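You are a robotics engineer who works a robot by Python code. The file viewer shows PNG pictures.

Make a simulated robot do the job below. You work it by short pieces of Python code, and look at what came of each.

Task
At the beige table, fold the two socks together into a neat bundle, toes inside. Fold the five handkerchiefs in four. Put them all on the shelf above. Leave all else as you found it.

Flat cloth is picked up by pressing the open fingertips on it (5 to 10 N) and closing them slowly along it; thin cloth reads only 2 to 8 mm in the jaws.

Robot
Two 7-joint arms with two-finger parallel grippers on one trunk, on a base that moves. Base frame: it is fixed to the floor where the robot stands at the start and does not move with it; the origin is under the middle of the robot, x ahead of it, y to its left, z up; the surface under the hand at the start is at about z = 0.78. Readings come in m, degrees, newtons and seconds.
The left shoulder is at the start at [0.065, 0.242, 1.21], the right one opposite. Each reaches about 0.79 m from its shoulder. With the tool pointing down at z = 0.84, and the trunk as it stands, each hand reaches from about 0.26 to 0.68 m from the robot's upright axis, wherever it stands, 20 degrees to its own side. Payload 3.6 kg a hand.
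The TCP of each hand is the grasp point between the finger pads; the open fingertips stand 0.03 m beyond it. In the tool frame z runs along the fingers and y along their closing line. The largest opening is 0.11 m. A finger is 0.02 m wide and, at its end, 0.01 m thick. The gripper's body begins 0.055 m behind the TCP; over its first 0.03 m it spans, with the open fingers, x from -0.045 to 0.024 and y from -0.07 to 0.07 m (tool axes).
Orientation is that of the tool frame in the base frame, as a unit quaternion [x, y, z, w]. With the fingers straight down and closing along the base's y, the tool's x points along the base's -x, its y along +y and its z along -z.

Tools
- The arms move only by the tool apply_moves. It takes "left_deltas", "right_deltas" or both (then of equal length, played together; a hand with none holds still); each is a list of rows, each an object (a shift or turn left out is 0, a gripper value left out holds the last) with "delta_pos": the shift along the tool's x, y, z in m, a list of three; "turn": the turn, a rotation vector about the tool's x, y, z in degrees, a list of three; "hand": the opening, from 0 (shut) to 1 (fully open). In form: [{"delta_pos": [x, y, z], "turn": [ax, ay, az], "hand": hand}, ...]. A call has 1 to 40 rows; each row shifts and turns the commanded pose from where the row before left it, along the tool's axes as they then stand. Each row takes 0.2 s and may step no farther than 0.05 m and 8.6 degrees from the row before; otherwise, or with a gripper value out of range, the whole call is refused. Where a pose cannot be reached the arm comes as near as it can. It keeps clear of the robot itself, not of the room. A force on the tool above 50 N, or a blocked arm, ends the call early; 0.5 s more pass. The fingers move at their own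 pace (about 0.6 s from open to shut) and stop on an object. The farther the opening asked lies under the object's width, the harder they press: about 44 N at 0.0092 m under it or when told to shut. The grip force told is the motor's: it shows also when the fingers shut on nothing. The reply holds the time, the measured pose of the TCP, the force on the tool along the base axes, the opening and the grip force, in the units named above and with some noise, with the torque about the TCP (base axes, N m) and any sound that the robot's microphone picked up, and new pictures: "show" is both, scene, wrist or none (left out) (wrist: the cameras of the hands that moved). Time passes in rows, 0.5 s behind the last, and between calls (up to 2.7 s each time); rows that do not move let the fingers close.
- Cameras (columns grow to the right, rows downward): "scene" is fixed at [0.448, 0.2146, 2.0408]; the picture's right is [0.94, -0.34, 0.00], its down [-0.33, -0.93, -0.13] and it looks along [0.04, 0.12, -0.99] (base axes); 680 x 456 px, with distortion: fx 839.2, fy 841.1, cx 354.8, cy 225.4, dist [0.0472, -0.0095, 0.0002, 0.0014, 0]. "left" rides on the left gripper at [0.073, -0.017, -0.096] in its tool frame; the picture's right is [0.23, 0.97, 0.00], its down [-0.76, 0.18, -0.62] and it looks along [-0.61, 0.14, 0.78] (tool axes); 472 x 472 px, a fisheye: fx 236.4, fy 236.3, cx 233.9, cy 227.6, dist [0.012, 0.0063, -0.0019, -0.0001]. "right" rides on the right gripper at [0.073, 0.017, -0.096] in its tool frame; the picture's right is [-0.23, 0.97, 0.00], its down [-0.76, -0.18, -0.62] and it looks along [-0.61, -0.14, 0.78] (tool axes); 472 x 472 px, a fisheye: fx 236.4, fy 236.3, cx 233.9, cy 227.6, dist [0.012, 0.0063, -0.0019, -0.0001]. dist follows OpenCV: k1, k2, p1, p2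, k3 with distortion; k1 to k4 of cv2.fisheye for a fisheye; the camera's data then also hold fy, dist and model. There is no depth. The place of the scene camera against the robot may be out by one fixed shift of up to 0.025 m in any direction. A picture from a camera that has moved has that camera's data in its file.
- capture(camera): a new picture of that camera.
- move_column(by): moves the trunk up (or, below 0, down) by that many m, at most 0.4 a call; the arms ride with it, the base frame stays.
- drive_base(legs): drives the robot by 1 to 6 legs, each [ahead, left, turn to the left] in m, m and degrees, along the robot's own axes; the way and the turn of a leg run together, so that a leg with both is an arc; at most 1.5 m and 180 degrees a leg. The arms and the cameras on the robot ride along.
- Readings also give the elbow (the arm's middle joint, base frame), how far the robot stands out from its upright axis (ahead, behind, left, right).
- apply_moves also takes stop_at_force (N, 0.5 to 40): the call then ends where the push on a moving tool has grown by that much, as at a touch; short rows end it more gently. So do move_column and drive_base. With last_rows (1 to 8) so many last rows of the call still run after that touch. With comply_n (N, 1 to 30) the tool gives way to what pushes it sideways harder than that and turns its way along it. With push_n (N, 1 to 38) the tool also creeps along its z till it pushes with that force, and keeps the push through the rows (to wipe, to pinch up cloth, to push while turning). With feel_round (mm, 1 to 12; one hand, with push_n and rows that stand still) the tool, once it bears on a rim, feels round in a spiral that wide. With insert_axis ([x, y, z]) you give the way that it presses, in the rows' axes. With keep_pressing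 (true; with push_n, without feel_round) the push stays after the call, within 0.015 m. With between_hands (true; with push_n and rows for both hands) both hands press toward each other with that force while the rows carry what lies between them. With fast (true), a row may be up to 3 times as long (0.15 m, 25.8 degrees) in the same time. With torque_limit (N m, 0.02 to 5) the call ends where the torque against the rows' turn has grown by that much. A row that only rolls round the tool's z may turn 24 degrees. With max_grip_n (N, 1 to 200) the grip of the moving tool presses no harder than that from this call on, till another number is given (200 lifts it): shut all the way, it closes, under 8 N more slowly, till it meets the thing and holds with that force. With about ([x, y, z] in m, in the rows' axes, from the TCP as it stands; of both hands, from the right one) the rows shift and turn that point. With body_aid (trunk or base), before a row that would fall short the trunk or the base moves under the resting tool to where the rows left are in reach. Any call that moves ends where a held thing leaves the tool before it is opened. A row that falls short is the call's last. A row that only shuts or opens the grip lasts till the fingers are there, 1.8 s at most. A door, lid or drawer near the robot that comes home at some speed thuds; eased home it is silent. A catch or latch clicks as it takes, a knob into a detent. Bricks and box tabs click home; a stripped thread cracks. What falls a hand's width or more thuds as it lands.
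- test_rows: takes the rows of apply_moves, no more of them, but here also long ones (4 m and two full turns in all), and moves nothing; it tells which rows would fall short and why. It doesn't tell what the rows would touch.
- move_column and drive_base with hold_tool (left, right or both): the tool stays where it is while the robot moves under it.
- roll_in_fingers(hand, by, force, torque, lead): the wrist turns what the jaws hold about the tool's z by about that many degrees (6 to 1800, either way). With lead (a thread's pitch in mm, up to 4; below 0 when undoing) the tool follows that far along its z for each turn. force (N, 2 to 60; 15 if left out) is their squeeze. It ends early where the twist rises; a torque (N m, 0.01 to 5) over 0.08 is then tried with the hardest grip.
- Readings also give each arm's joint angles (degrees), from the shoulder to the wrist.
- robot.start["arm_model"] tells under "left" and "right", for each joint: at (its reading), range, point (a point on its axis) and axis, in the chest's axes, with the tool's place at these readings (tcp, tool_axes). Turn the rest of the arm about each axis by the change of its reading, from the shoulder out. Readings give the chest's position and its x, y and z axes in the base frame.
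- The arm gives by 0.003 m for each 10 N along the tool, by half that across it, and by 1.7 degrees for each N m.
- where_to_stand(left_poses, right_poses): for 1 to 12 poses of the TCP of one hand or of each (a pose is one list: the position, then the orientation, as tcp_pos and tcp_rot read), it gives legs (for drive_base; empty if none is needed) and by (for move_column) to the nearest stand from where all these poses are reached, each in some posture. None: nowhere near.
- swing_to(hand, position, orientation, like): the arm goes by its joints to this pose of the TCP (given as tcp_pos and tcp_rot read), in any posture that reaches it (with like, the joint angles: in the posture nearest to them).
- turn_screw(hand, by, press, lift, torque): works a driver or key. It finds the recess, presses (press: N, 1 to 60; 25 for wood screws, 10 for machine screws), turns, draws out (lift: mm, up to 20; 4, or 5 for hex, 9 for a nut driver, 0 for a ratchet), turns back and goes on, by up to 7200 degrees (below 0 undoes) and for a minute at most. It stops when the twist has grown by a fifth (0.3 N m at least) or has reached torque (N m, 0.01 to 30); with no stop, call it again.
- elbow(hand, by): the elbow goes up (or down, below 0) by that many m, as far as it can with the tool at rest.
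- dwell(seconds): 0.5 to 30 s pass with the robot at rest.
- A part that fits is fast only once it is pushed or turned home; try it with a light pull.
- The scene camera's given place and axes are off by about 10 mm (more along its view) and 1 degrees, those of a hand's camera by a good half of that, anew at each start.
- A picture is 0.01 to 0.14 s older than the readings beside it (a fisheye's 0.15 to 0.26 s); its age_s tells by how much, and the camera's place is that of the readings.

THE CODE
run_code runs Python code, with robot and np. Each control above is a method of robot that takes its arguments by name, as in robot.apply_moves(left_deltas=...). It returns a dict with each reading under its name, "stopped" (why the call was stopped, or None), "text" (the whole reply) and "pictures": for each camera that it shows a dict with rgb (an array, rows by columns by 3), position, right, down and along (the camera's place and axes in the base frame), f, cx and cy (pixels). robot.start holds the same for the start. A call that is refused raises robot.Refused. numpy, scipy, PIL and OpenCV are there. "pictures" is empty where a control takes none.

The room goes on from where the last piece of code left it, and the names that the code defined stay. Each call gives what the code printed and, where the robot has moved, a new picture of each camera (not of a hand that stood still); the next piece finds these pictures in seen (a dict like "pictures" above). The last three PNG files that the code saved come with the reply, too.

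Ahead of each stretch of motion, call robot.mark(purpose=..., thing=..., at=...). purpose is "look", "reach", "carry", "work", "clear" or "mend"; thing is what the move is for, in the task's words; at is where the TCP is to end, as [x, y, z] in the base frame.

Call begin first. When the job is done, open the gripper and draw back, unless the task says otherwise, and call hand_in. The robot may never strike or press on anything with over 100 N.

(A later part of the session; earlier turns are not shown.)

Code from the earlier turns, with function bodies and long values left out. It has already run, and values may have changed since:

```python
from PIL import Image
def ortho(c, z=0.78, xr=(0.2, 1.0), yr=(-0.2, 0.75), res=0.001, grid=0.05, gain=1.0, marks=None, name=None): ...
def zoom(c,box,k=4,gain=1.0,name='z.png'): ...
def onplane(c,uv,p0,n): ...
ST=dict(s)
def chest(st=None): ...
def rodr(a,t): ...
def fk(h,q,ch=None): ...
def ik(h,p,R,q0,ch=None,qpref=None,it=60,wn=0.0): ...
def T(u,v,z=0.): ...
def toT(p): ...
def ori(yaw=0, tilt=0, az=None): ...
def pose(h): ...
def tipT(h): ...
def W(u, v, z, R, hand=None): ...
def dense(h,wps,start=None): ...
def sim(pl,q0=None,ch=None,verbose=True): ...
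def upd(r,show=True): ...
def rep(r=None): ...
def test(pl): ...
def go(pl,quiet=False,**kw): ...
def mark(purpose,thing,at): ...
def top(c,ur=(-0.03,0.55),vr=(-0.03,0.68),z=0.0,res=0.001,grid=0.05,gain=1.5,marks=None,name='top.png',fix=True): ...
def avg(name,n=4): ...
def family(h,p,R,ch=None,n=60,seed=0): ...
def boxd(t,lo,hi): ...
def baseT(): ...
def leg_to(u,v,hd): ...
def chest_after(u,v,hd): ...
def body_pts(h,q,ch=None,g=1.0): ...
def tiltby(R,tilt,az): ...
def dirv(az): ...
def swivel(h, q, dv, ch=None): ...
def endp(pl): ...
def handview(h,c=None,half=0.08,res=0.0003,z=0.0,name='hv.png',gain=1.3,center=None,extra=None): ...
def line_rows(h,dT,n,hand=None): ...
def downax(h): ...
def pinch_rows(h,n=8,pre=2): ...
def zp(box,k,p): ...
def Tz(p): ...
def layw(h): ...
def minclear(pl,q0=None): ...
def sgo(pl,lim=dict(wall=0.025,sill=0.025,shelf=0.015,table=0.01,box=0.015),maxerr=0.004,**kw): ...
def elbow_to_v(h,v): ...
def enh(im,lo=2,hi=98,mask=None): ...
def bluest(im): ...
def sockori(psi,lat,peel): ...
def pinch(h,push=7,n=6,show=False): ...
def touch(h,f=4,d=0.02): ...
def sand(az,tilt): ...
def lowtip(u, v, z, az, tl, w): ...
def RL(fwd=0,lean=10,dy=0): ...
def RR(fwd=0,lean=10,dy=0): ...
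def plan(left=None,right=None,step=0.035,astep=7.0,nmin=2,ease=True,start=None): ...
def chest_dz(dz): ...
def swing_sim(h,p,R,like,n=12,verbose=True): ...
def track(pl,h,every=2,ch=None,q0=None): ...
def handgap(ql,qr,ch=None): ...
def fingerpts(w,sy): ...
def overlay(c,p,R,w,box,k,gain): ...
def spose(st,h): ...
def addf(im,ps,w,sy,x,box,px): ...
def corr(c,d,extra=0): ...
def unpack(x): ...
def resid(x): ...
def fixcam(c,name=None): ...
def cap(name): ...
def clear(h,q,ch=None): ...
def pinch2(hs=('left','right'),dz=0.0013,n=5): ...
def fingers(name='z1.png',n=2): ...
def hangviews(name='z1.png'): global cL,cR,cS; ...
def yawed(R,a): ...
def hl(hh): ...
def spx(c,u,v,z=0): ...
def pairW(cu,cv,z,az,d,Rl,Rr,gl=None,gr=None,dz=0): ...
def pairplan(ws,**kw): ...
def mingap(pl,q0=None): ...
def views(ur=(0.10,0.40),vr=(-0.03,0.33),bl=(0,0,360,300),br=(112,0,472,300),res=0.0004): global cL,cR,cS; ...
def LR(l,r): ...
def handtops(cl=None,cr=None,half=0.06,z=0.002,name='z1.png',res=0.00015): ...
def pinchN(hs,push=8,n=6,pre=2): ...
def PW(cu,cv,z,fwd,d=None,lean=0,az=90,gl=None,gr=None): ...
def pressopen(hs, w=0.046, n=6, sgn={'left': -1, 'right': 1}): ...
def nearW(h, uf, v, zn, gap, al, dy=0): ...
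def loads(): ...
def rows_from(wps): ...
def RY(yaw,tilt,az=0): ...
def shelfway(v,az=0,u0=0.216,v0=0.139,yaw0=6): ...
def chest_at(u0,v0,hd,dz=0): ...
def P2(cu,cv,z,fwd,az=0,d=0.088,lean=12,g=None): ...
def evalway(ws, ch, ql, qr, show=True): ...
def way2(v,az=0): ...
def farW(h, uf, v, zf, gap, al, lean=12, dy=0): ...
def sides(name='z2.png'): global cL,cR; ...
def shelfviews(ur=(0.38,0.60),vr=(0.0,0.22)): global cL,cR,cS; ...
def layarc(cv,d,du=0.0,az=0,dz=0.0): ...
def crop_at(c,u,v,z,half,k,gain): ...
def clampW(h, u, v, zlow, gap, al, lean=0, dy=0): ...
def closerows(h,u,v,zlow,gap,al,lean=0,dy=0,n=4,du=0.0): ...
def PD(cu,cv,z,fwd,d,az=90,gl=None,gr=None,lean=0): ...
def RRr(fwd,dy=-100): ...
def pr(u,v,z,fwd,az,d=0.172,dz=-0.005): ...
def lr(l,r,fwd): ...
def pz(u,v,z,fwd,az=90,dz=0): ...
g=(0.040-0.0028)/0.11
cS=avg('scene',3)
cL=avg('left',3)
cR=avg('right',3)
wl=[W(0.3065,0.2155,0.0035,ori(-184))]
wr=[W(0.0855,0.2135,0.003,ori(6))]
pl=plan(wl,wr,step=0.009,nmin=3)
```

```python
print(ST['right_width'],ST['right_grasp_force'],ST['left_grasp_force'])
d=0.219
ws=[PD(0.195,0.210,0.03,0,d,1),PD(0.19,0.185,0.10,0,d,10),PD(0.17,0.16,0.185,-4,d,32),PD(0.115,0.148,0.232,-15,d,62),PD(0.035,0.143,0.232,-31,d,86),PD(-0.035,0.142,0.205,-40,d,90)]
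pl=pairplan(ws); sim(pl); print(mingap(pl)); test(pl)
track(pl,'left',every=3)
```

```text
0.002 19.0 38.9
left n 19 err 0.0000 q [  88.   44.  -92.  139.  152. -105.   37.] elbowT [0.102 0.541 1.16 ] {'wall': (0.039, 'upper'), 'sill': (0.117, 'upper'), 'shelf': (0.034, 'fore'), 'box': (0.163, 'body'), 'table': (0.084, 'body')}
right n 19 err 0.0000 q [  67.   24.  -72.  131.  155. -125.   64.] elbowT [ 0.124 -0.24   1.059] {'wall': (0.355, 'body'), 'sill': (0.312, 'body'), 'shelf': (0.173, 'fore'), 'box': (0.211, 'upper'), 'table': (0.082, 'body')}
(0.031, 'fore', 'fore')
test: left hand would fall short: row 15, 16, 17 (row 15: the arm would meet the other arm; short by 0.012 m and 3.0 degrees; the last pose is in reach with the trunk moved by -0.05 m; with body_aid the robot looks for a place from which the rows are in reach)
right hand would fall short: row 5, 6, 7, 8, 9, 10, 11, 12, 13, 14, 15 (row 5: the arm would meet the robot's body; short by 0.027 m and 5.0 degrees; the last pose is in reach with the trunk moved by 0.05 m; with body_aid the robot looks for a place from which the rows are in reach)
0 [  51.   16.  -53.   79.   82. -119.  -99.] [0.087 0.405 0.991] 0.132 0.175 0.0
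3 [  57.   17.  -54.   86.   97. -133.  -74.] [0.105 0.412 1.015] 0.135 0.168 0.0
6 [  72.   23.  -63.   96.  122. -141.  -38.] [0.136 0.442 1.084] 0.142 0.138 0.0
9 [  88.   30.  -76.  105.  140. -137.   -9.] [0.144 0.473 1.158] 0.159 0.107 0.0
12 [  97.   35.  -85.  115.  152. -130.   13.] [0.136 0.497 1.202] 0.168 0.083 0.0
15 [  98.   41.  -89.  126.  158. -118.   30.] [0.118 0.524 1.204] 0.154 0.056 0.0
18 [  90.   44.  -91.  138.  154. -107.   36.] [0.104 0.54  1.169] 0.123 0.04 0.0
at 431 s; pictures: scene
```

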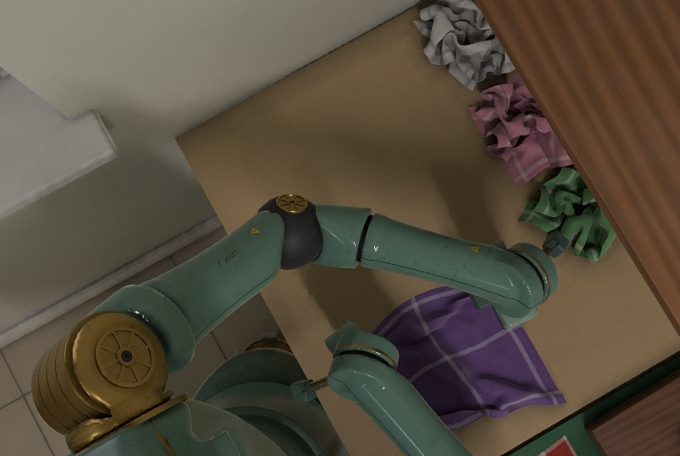

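```python
for uend,zend,tend in [(-0.035,0.195,-40),(-0.03,0.19,-35)]:
    ws=[PD(0.198,0.210,0.03,0,d,2),PD(0.215,0.185,0.085,0,d,20),PD(0.21,0.16,0.16,-3,d,52),PD(0.16,0.146,0.218,-12,d,82),PD(0.06,0.142,0.222,-28,d,90),PD(uend,0.142,zend,tend,d,90)]
    pl=pairplan(ws); sim(pl); print(mingap(pl)); test(pl)
```

```text
left n 22 err 0.0000 q [  80.   44.  -85.  139.  152. -111.   42.] elbowT [0.095 0.54  1.128] {'wall': (0.039, 'upper'), 'sill': (0.096, 'upper'), 'shelf': (0.028, 'fore'), 'box': (0.163, 'body'), 'table': (0.084, 'body')}
right n 22 err 0.0000 q [  72.   25.  -78.  131.  151. -117.   57.] elbowT [ 0.13  -0.248  1.077] {'wall': (0.355, 'body'), 'sill': (0.312, 'body'), 'shelf': (0.12, 'fore'), 'box': (0.211, 'upper'), 'table': (0.082, 'body')}
(0.031, 'fore', 'fore')
test: right hand would fall short: row 21, 22 (row 21: the arm would meet the robot's body; short by 0.005 m and 1.0 degrees; the last pose is in reach with the trunk moved by 0.05 m; with body_aid the robot looks for a place from which the rows are in reach)
left n 22 err 0.0000 q [  80.   44.  -85.  141.  148. -111.   44.] elbowT [0.096 0.54  1.13 ] {'wall': (0.039, 'upper'), 'sill': (0.098, 'upper'), 'shelf': (0.028, 'fore'), 'box': (0.163, 'body'), 'table': (0.084, 'body')}
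right n 22 err 0.0000 q [  73.   25.  -78.  133.  147. -117.   59.] elbowT [ 0.133 -0.246  1.081] {'wall': (0.355, 'body'), 'sill': (0.312, 'body'), 'shelf': (0.12, 'fore'), 'box': (0.211, 'upper'), 'table': (0.082, 'body')}
(0.031, 'fore', 'fore')
test: right hand would fall short: row 21, 22 (row 21: the arm would meet the robot's body; short by 0.008 m and 0.0 degrees; the last pose is in reach with the trunk moved by 0.05 m; with body_aid the robot looks for a place from which the rows are in reach)
at 431 s; pictures: scene
```

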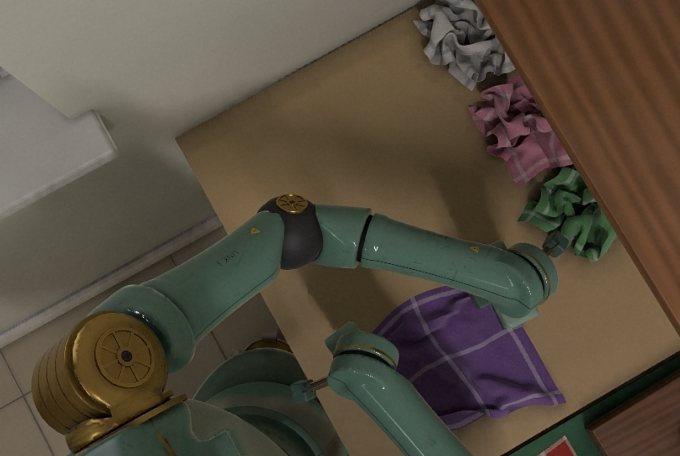

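```python
ws=[PD(0.198,0.210,0.03,0,d,2),PD(0.215,0.185,0.085,0,d,20),PD(0.21,0.16,0.16,-3,d,52),PD(0.17,0.146,0.215,-11,d,82),PD(0.11,0.142,0.228,-22,d,90)]
pl=pairplan(ws)
for h in pl: pl[h]['rows'][0]['hand']=0.0
mark('work','purple handkerchief',ws[-1][1][0])
sgo(pl)
print(ST['right_width'],ST['right_grasp_force'],ST['left_grasp_force'])
for _ in range(2): cap('scene')
cS=avg('scene',3); cL=avg('left',3); cR=avg('right',3)
Image.fromarray(np.hstack([zoom(cL,(120,40,400,260),3.4,2.0,None),zoom(cR,(80,40,360,260),3.4,1.7,None)])).save('z1.png')
```

```text
| left joints allow a turn about the tool's z of: [220.0, -190.0]
  | right joints allow a turn about the tool's z of: [180.0, -240.0]
  | stops so far: 1
left tip [0.1112 0.2517 0.2254] w 0.0019 F [0.1, -0.1, -0.5] elbowT [0.115 0.528 1.183] q [93, 41, -83, 122, 154, -123, 36]
right tip [0.1102 0.0324 0.2255] w 0.002 F [0.0, -0.2, 0.4] elbowT [ 0.154 -0.247  1.149] q [86, 25, -76, 115, 154, -129, 50]
0.002 19.0 39.1
at 436 s; pictures: scene, right, left, z1.png
```

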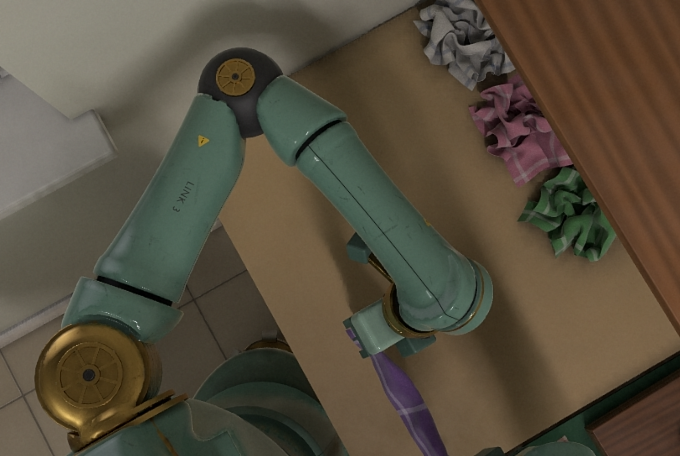

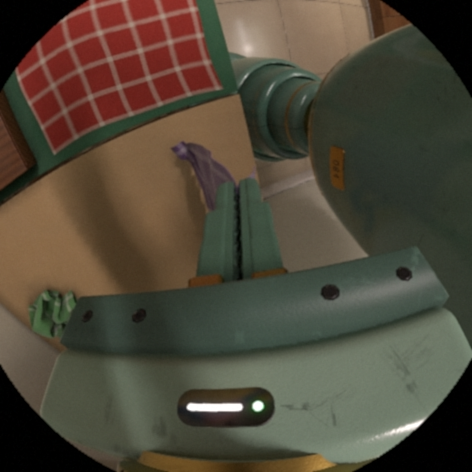

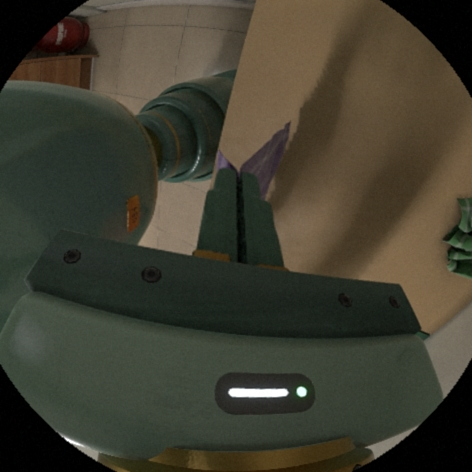

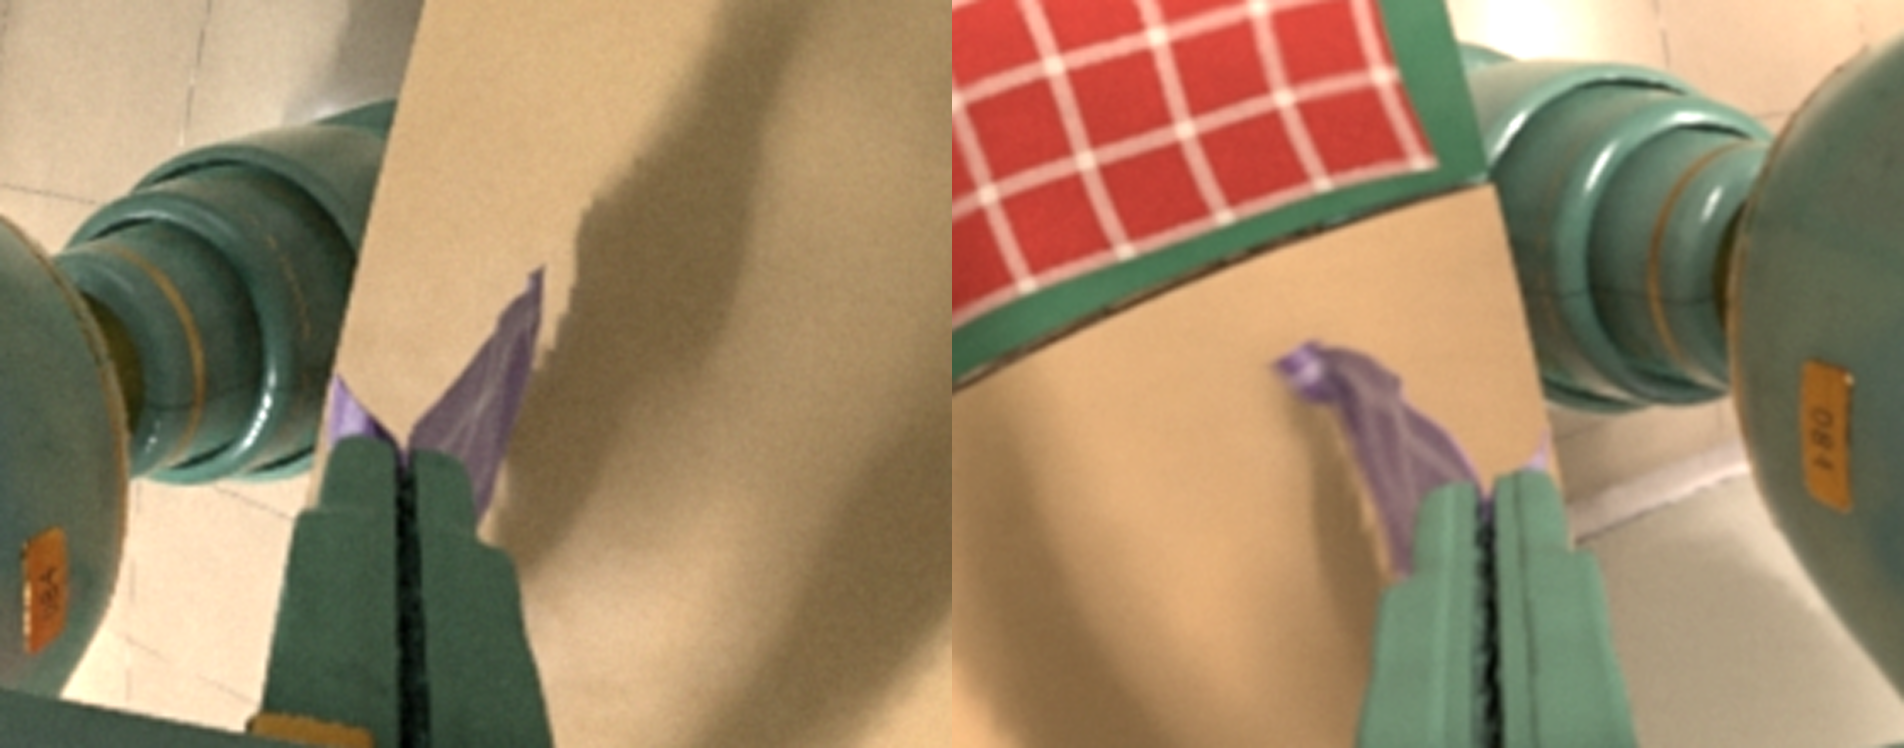

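```python
for uend,tend in [(-0.035,-46),(-0.028,-42)]:
    ws=[PD(0.04,0.142,0.222,-35,d,90),PD(uend+0.008,0.142,0.20,tend,d,90),PD(uend,0.140,0.165,tend,d,90),PD(uend,0.138,0.12,tend+4,d,90),PD(0.01,0.138,0.115,-34,d,90),PD(0.10,0.140,0.11,-20,d,90),PD(0.22,0.142,0.09,-5,d,90),PD(0.305,0.143,0.058,3,d,90)]
    pl=pairplan(ws); sim(pl); print(mingap(pl)); test(pl)
```

```text
left n 18 err 0.0000 q [  67.   30.  -72.   91.   97. -109.    1.] elbowT [0.112 0.478 1.064] {'wall': (0.041, 'upper'), 'sill': (0.069, 'upper'), 'shelf': (0.092, 'fore'), 'box': (0.249, 'body'), 'table': (0.136, 'body')}
right n 18 err 0.0000 q [  60.   14.  -61.   84.   91. -123.    9.] elbowT [ 0.117 -0.193  1.023] {'wall': (0.563, 'fore'), 'sill': (0.504, 'body'), 'shelf': (0.092, 'fore'), 'box': (0.045, 'finger'), 'table': (0.136, 'body')}
(0.107, 'fore', 'fore')
test: every row is in reach
left n 18 err 0.0000 q [  67.   30.  -72.   91.   97. -109.    1.] elbowT [0.112 0.477 1.064] {'wall': (0.041, 'upper'), 'sill': (0.071, 'upper'), 'shelf': (0.092, 'fore'), 'box': (0.249, 'body'), 'table': (0.137, 'body')}
right n 18 err 0.0000 q [  60.   15.  -62.   84.   91. -123.    9.] elbowT [ 0.117 -0.193  1.023] {'wall': (0.563, 'fore'), 'sill': (0.504, 'body'), 'shelf': (0.092, 'fore'), 'box': (0.045, 'finger'), 'table': (0.137, 'body')}
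(0.107, 'fore', 'fore')
test: every row is in reach
at 437 s; pictures: scene
```

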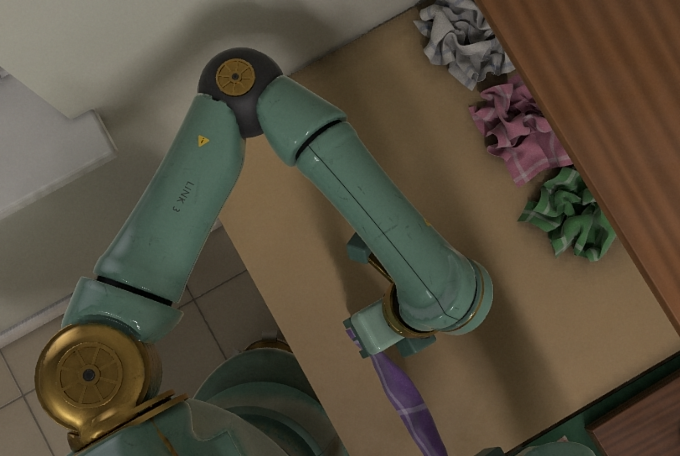

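```python
ws=[PD(0.04,0.142,0.222,-35,d,90),PD(-0.027,0.142,0.20,-46,d,90),PD(-0.035,0.140,0.165,-46,d,90),PD(-0.035,0.138,0.12,-42,d,90)]
pl=pairplan(ws)
mark('work','purple handkerchief',ws[-1][1][0])
sgo(pl)
cL=avg('left',2); cR=avg('right',2)
Image.fromarray(np.hstack([zoom(cL,(120,0,440,260),3,2.0,None),zoom(cR,(40,0,360,260),3,1.7,None)])).save('z1.png')
```

```text
| left joints allow a turn about the tool's z of: [240.0, -190.0]
  | right joints allow a turn about the tool's z of: [80.0, -250.0]
  | stops so far: 1
left tip [-0.0357  0.2469  0.1209] w 0.0019 F [0.3, 0.2, -0.7] elbowT [0.081 0.535 1.081] q [69, 43, -90, 132, 139, -110, 34]
right tip [-0.0348  0.029   0.119 ] w 0.002 F [0.0, 0.1, 0.5] elbowT [ 0.095 -0.258  1.025] q [60, 27, -81, 125, 140, -119, 49]
at 439 s; pictures: scene, right, left, z1.png
```

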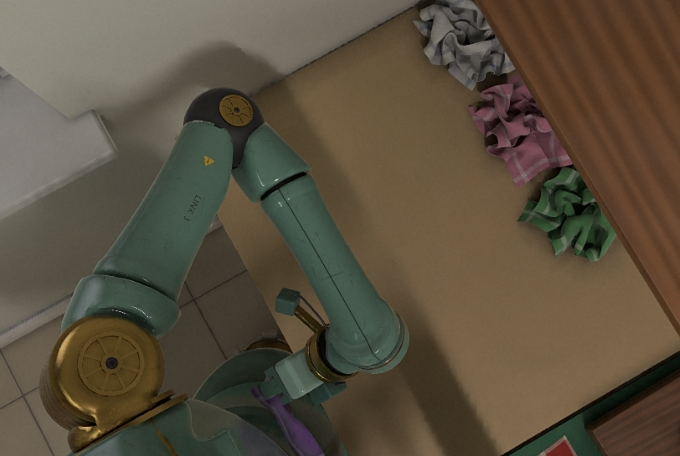

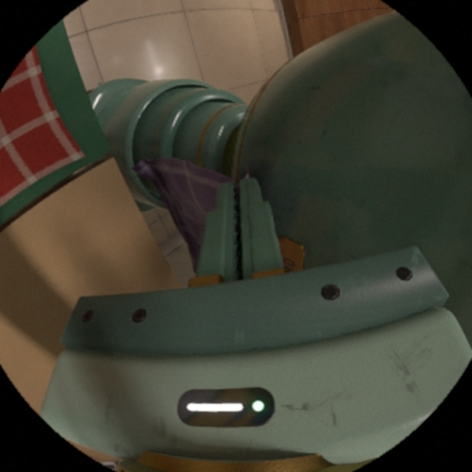

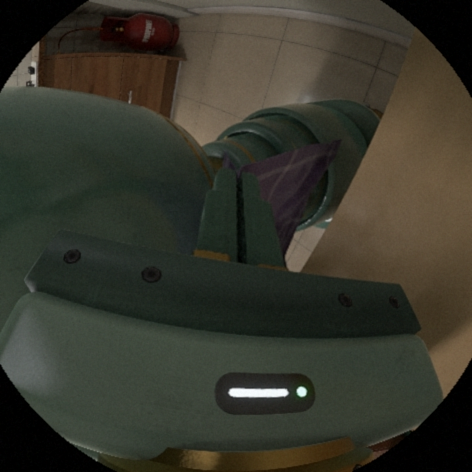

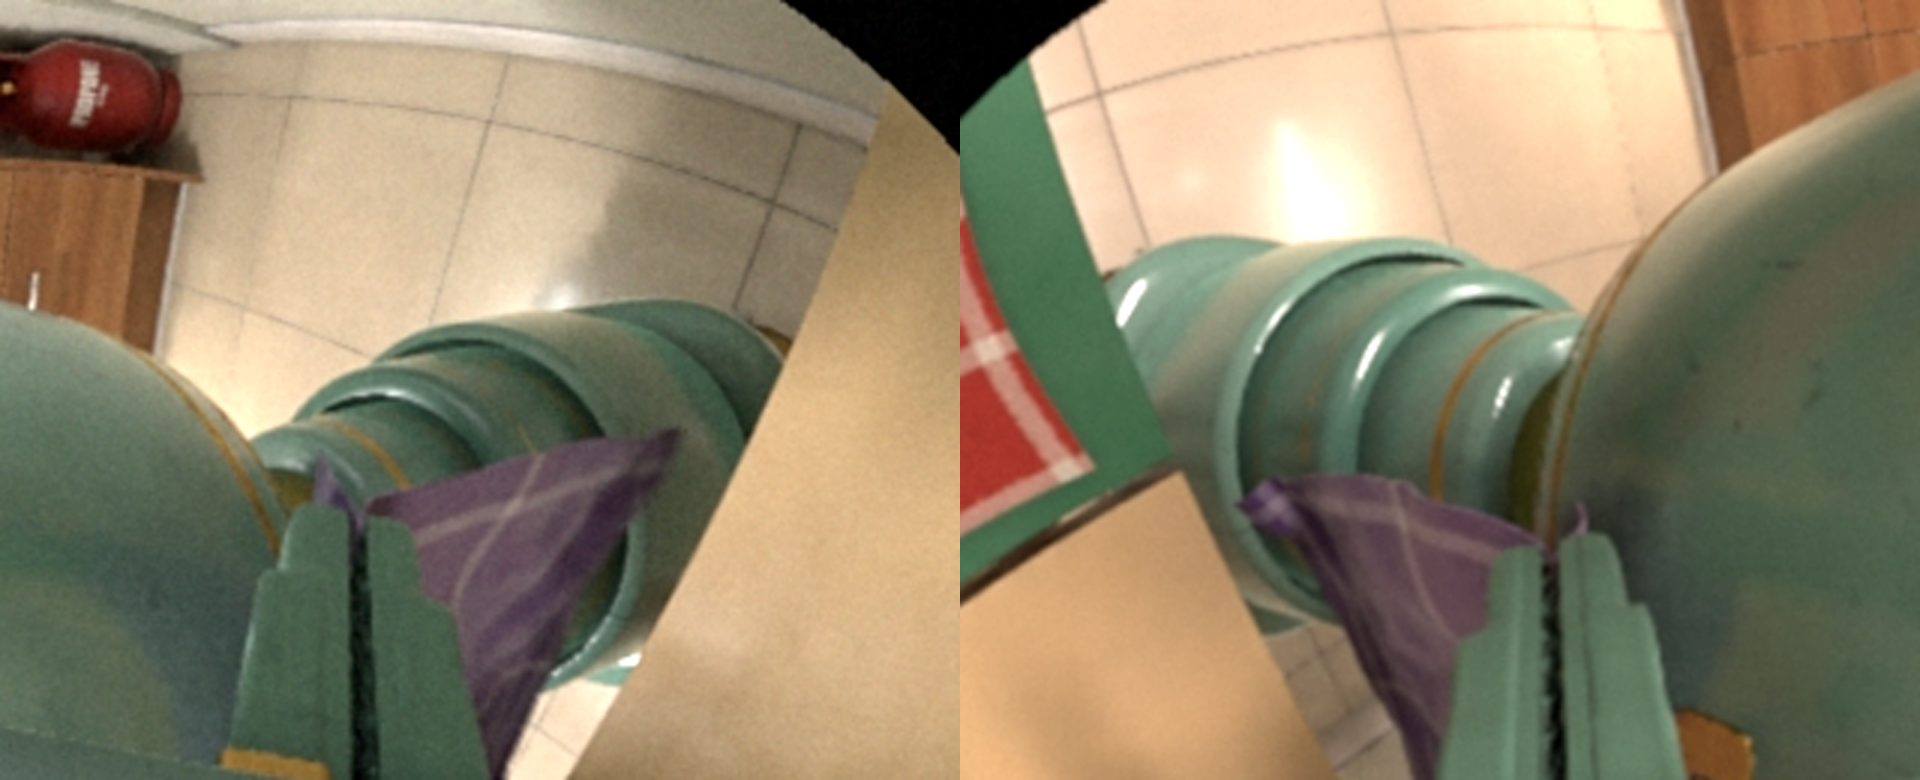

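```python
ws=[PD(0.01,0.138,0.112,-34,d,90),PD(0.10,0.141,0.095,-20,d,90),PD(0.22,0.144,0.075,-5,d,90),PD(0.305,0.146,0.058,3,d,90)]
pl=pairplan(ws) ; pl=plan([w[0] for w in ws],[w[1] for w in ws],step=0.028)
mark('work','purple handkerchief',ws[-1][1][0])
sgo(pl)
views((0.08,0.38),(-0.02,0.32),bl=(0,0,360,300),br=(112,0,472,300))
```

```text
| left joints allow a turn about the tool's z of: [170.0, -170.0]
  | right joints allow a turn about the tool's z of: [160.0, -180.0]
  | stops so far: 1
left tip [0.3047 0.2557 0.0598] w 0.0019 F [-0.2, 0.3, 0.0] elbowT [0.111 0.481 1.067] q [68, 31, -73, 92, 97, -109, 1]
right tip [0.3041 0.0364 0.0583] w 0.002 F [-0.3, -0.2, 0.0] elbowT [ 0.121 -0.194  1.028] q [61, 15, -63, 84, 92, -122, 9]
at 443 s; pictures: scene, right, left, z1.png, top.png
```

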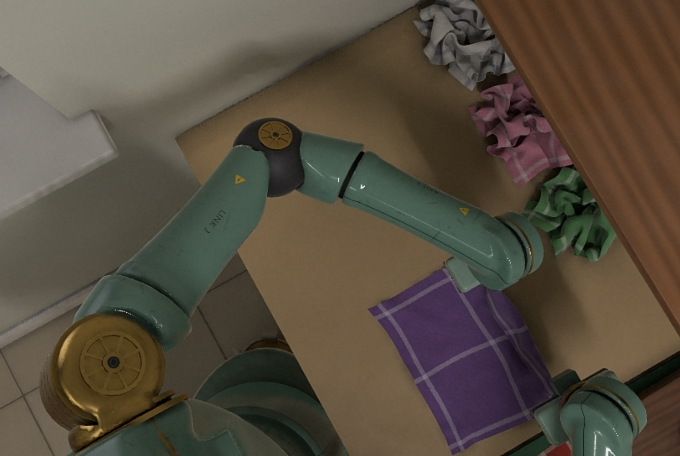

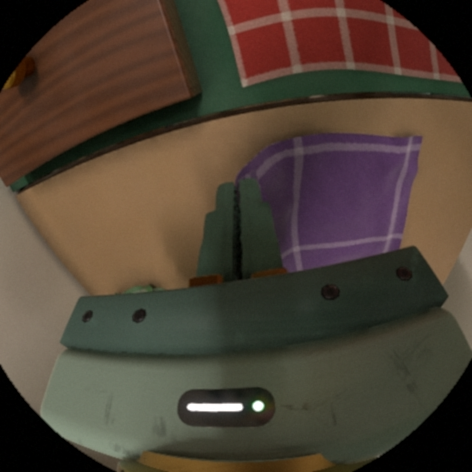

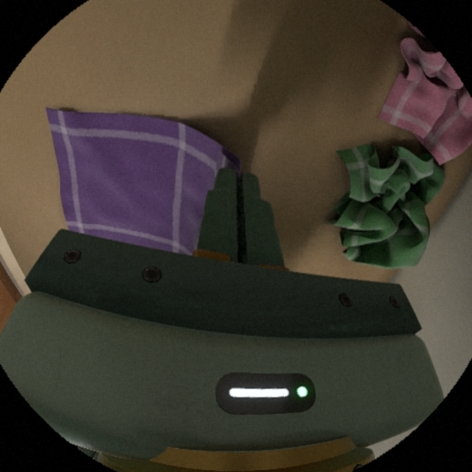

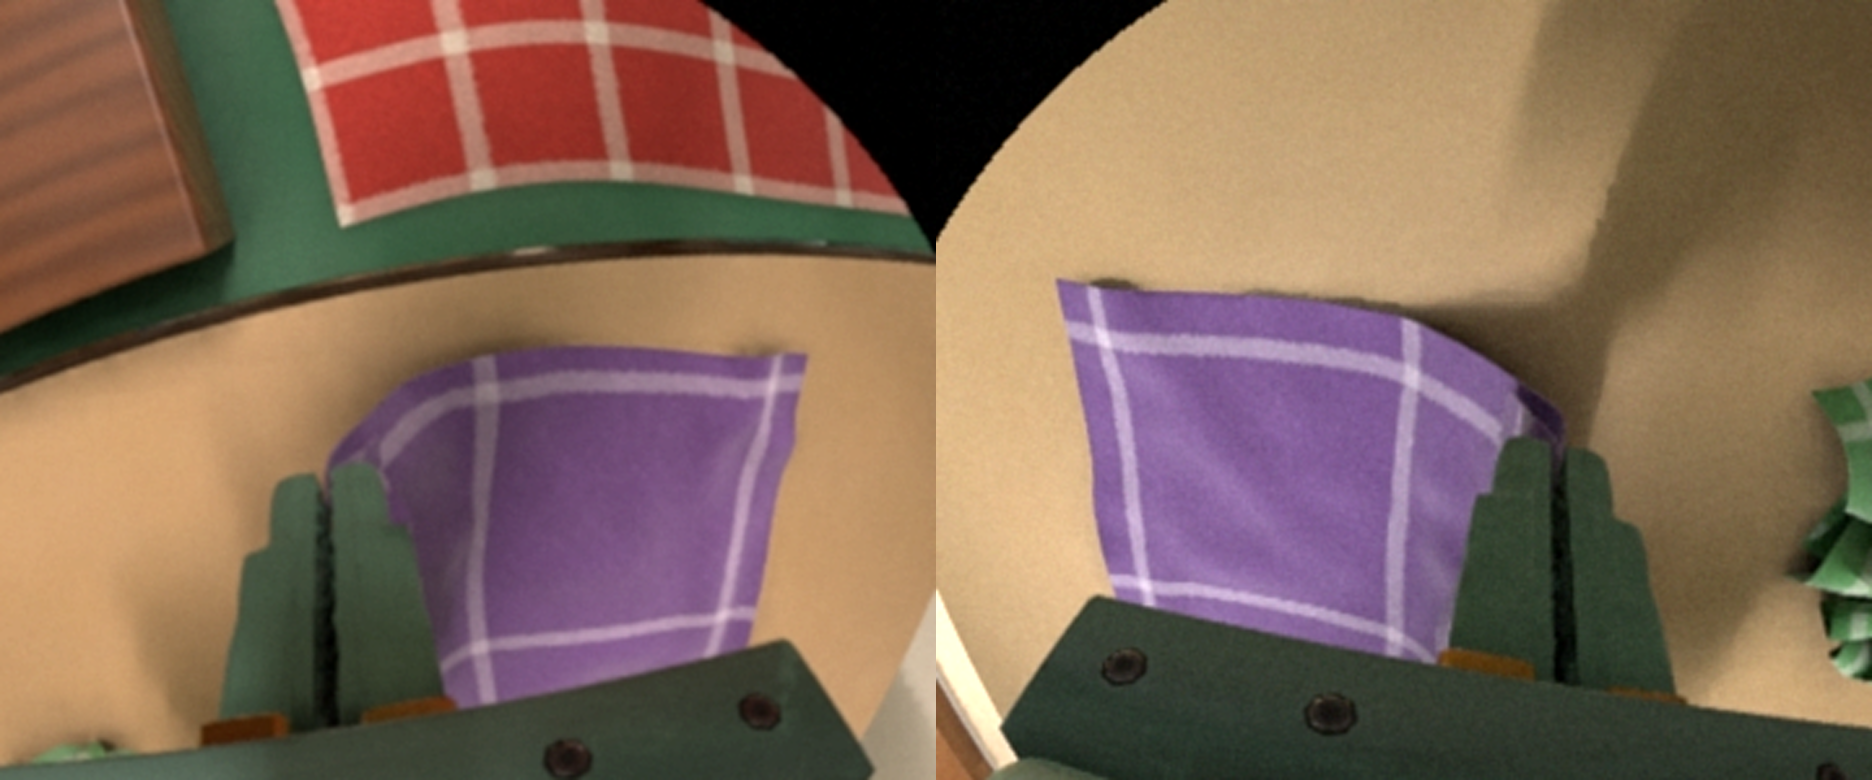

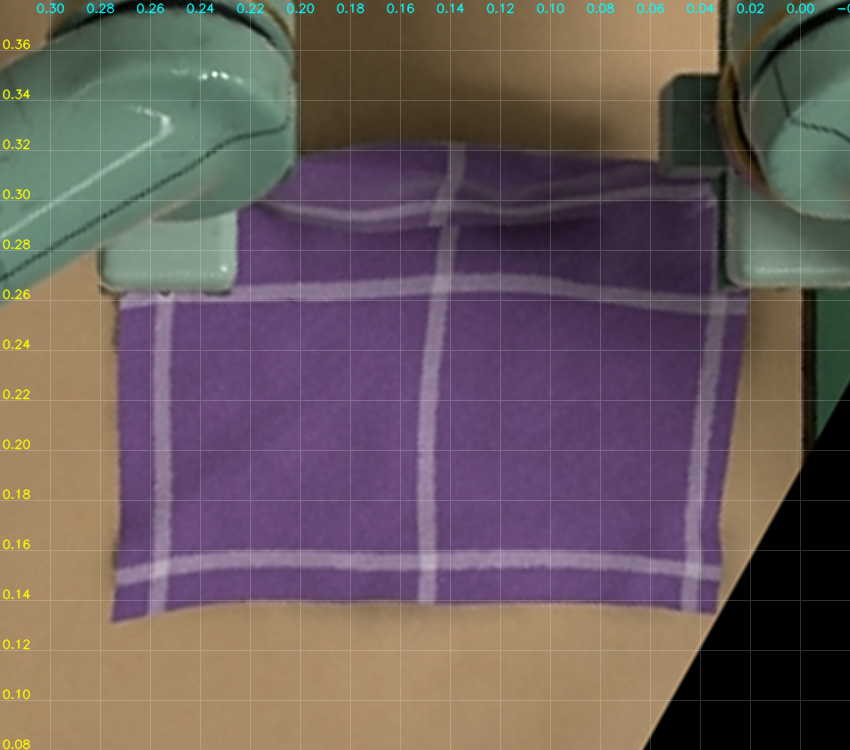

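```python
ws=[PD(0.278,0.147,0.058,1,d,90),PD(0.238,0.149,0.042,0,d,90),PD(0.193,0.151,0.014,0,d,90)]
pl=plan([w[0] for w in ws],[w[1] for w in ws],step=0.022)
mark('work','purple handkerchief',ws[-1][1][0])
sgo(pl,quiet=True)
for _ in range(2): cap('scene')
cS=avg('scene',3); cL=avg('left',3); cR=avg('right',3)
handtops((0.19,0.25),(0.19,0.05),half=0.08,res=0.0002)
top(cS,(0.08,0.34),(-0.02,0.32),res=0.0004,grid=0.02,fix=False); print(tipT('left'),tipT('right'))
```

```text
[0.19363791 0.26033989 0.7936    ] [0.19416737 0.04240739 0.79440054]
at 445 s; pictures: scene, right, left, z1.png, top.png
```

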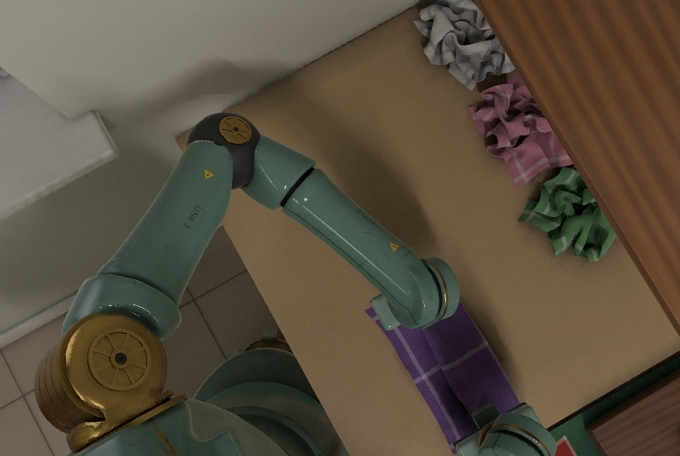

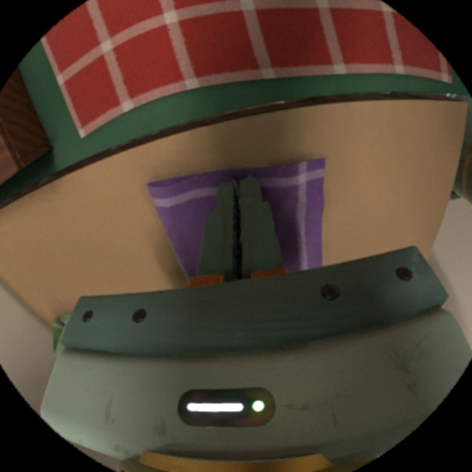

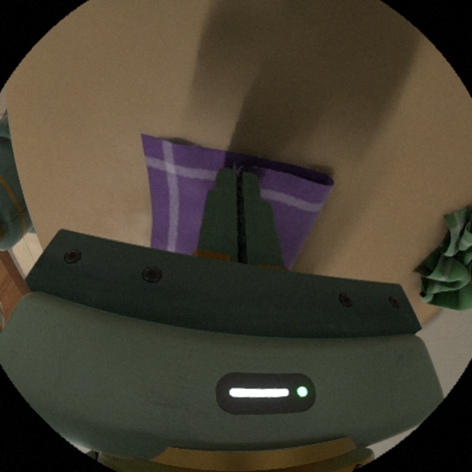

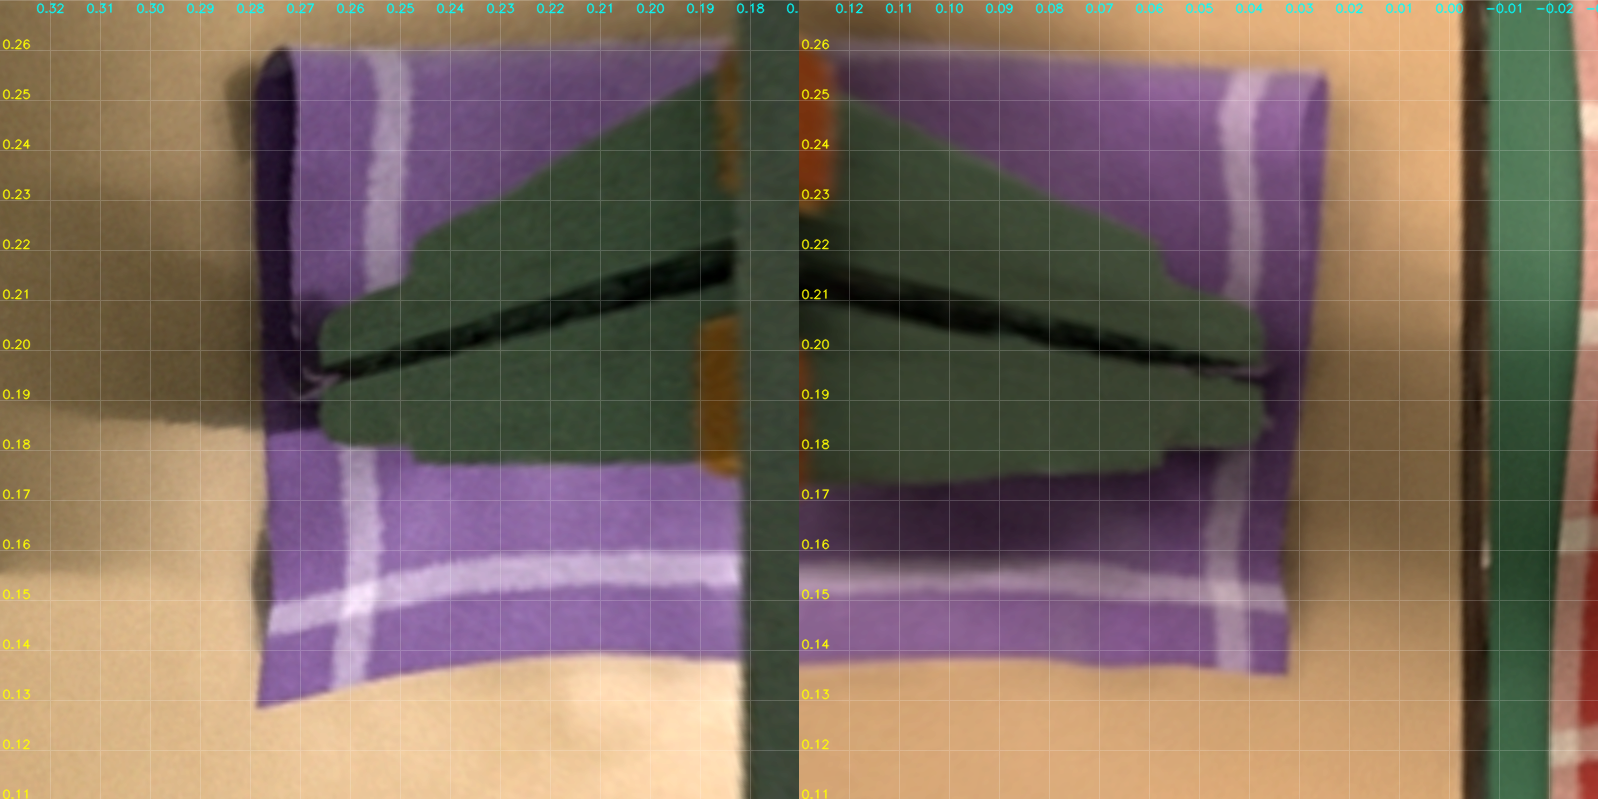

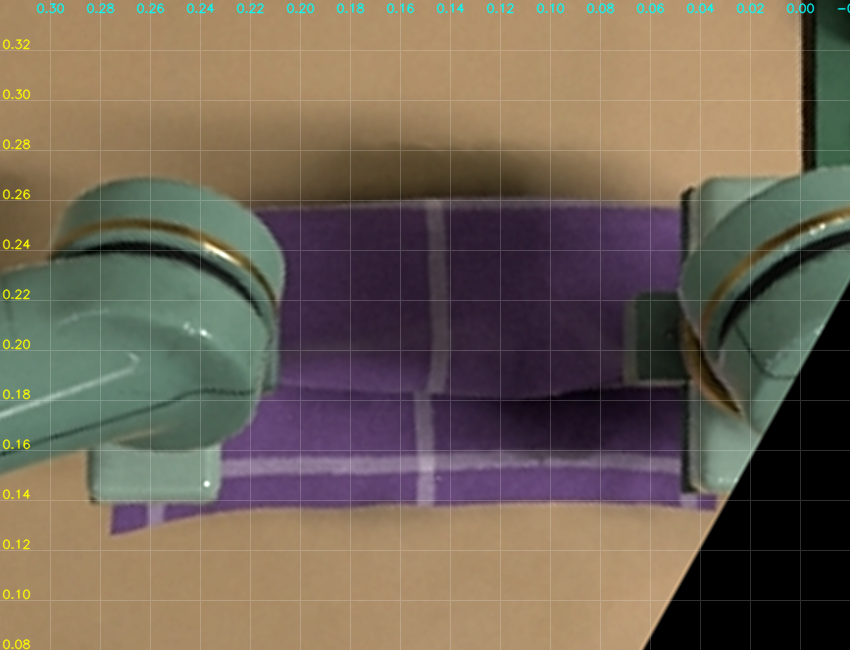

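```python
cL=avg('left',8); cR=avg('right',8)
Image.fromarray(np.hstack([zoom(cL,(200,135,280,205),11,2.6,None),zoom(cR,(200,145,280,215),11,2.2,None)])).save('z2.png')
cS=avg('scene',8); top(cS,(0.12,0.27),(0.02,0.24),z=0.01,res=0.0002,grid=0.02,gain=3,fix=False);
```

```text
at 445 s; pictures: z2.png, top.png
```

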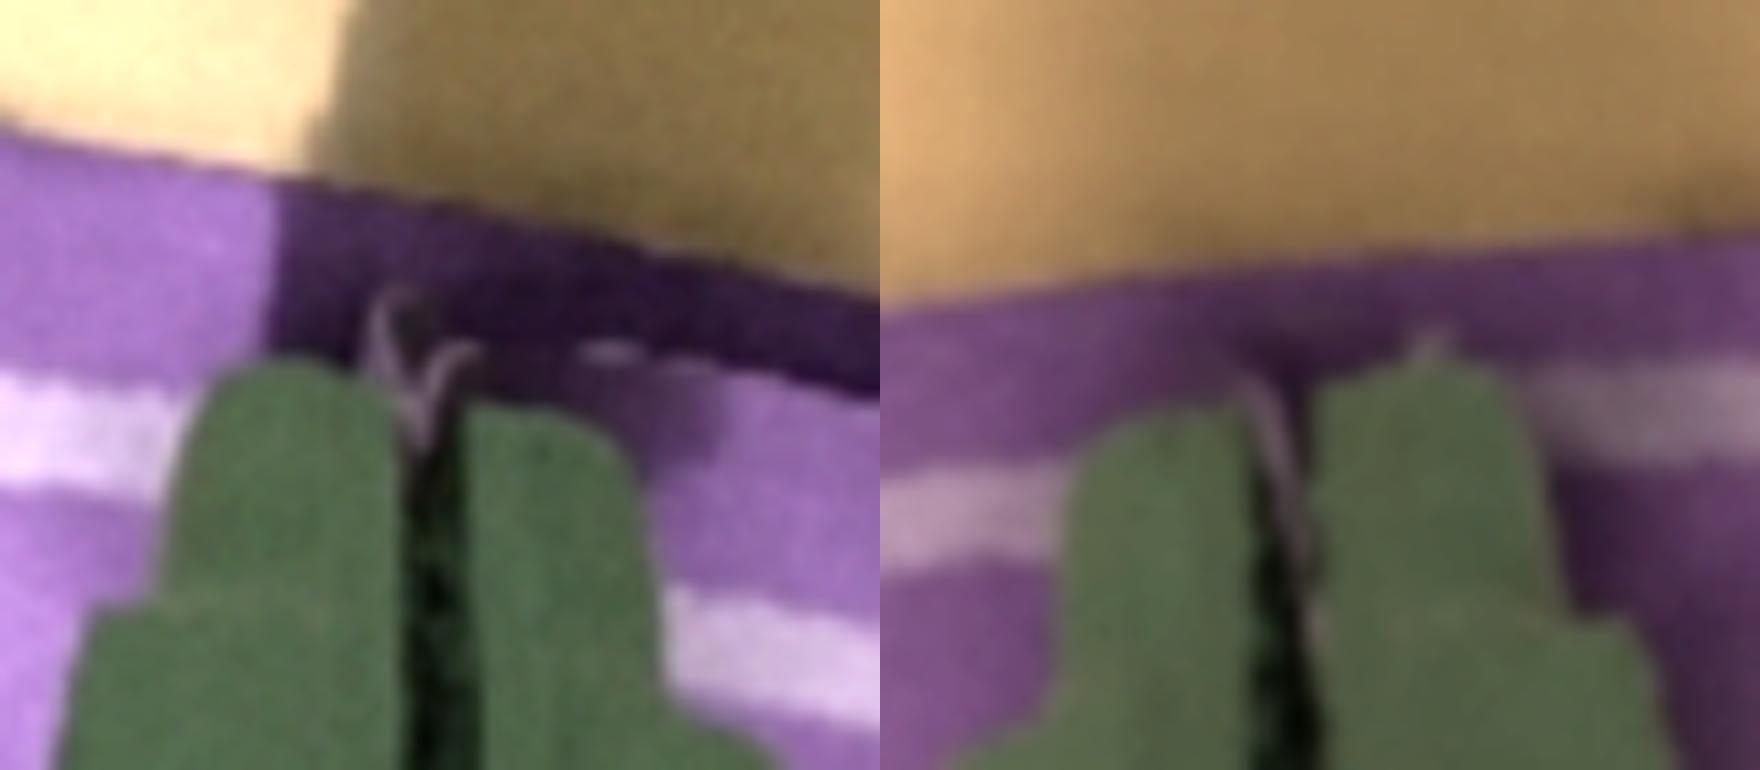

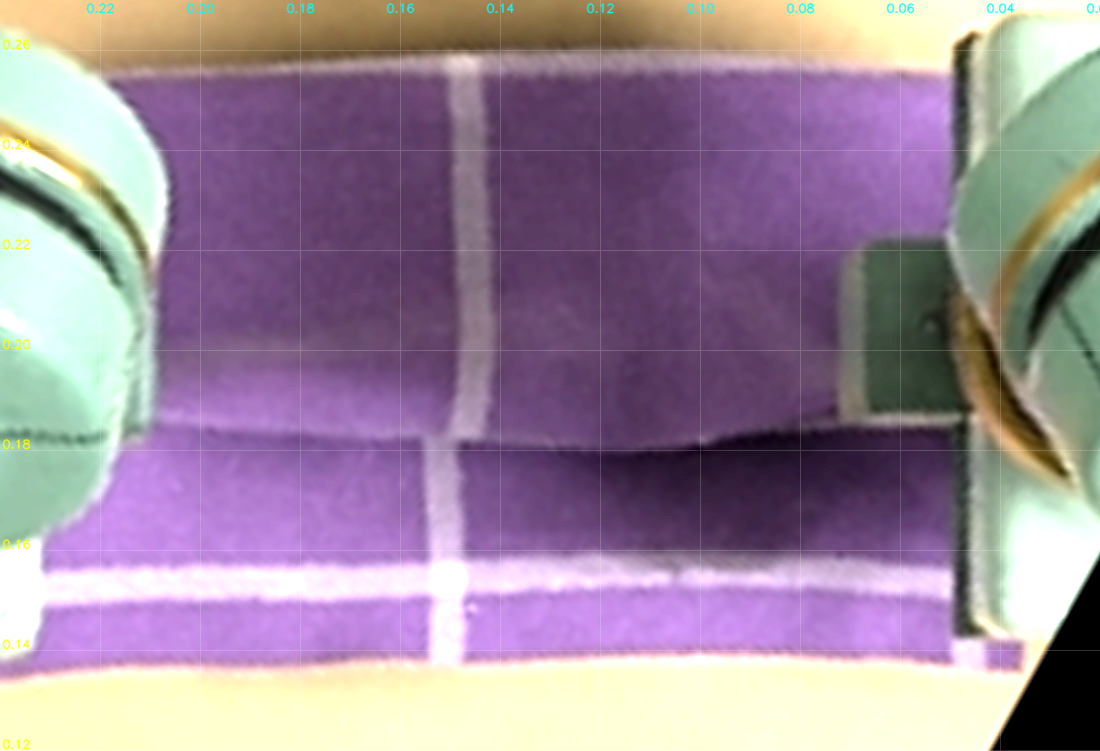

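```python
ws=[PD(0.186,0.1525,0.032,-14,d,90),PD(0.172,0.153,0.038,-30,d,90),PD(0.174,0.153,0.022,-30,d,90),PD(0.186,0.153,0.009,-20,d,90)]
pl=plan([w[0] for w in ws],[w[1] for w in ws],step=0.014,astep=8)
sim(pl)
mark('mend','purple handkerchief',ws[-1][1][0])
sgo(pl,quiet=True)
for _ in range(2): cap('scene')
cS=avg('scene',3); cL=avg('left',3); cR=avg('right',3)
Image.fromarray(np.hstack([zoom(cL,(130,100,350,240),4.2,2.3,None),zoom(cR,(130,110,350,250),4.2,2.0,None)])).save('z2.png')
top(cS,(0.08,0.34),(-0.02,0.32),res=0.0004,grid=0.02,gain=2,fix=False); print(tipT('left'),tipT('right'))
```

```text
left n 9 err 0.0001 q [  63.   34.  -80.   93.  115. -113.    5.] elbowT [0.093 0.492 1.049] {'wall': (0.06, 'upper'), 'sill': (0.053, 'upper'), 'shelf': (0.141, 'fore'), 'box': (0.239, 'body'), 'table': (0.058, 'body')}
right n 9 err 0.0002 q [  55.   15.  -68.   84.  112. -128.   18.] elbowT [ 0.099 -0.196  1.001] {'wall': (0.554, 'fore'), 'sill': (0.52, 'body'), 'shelf': (0.141, 'fore'), 'box': (0.052, 'body'), 'table': (0.058, 'body')}
[0.18637286 0.26222457 0.78840016] [0.18500787 0.04322291 0.78795727]
at 447 s; pictures: scene, right, left, z2.png, top.png
```

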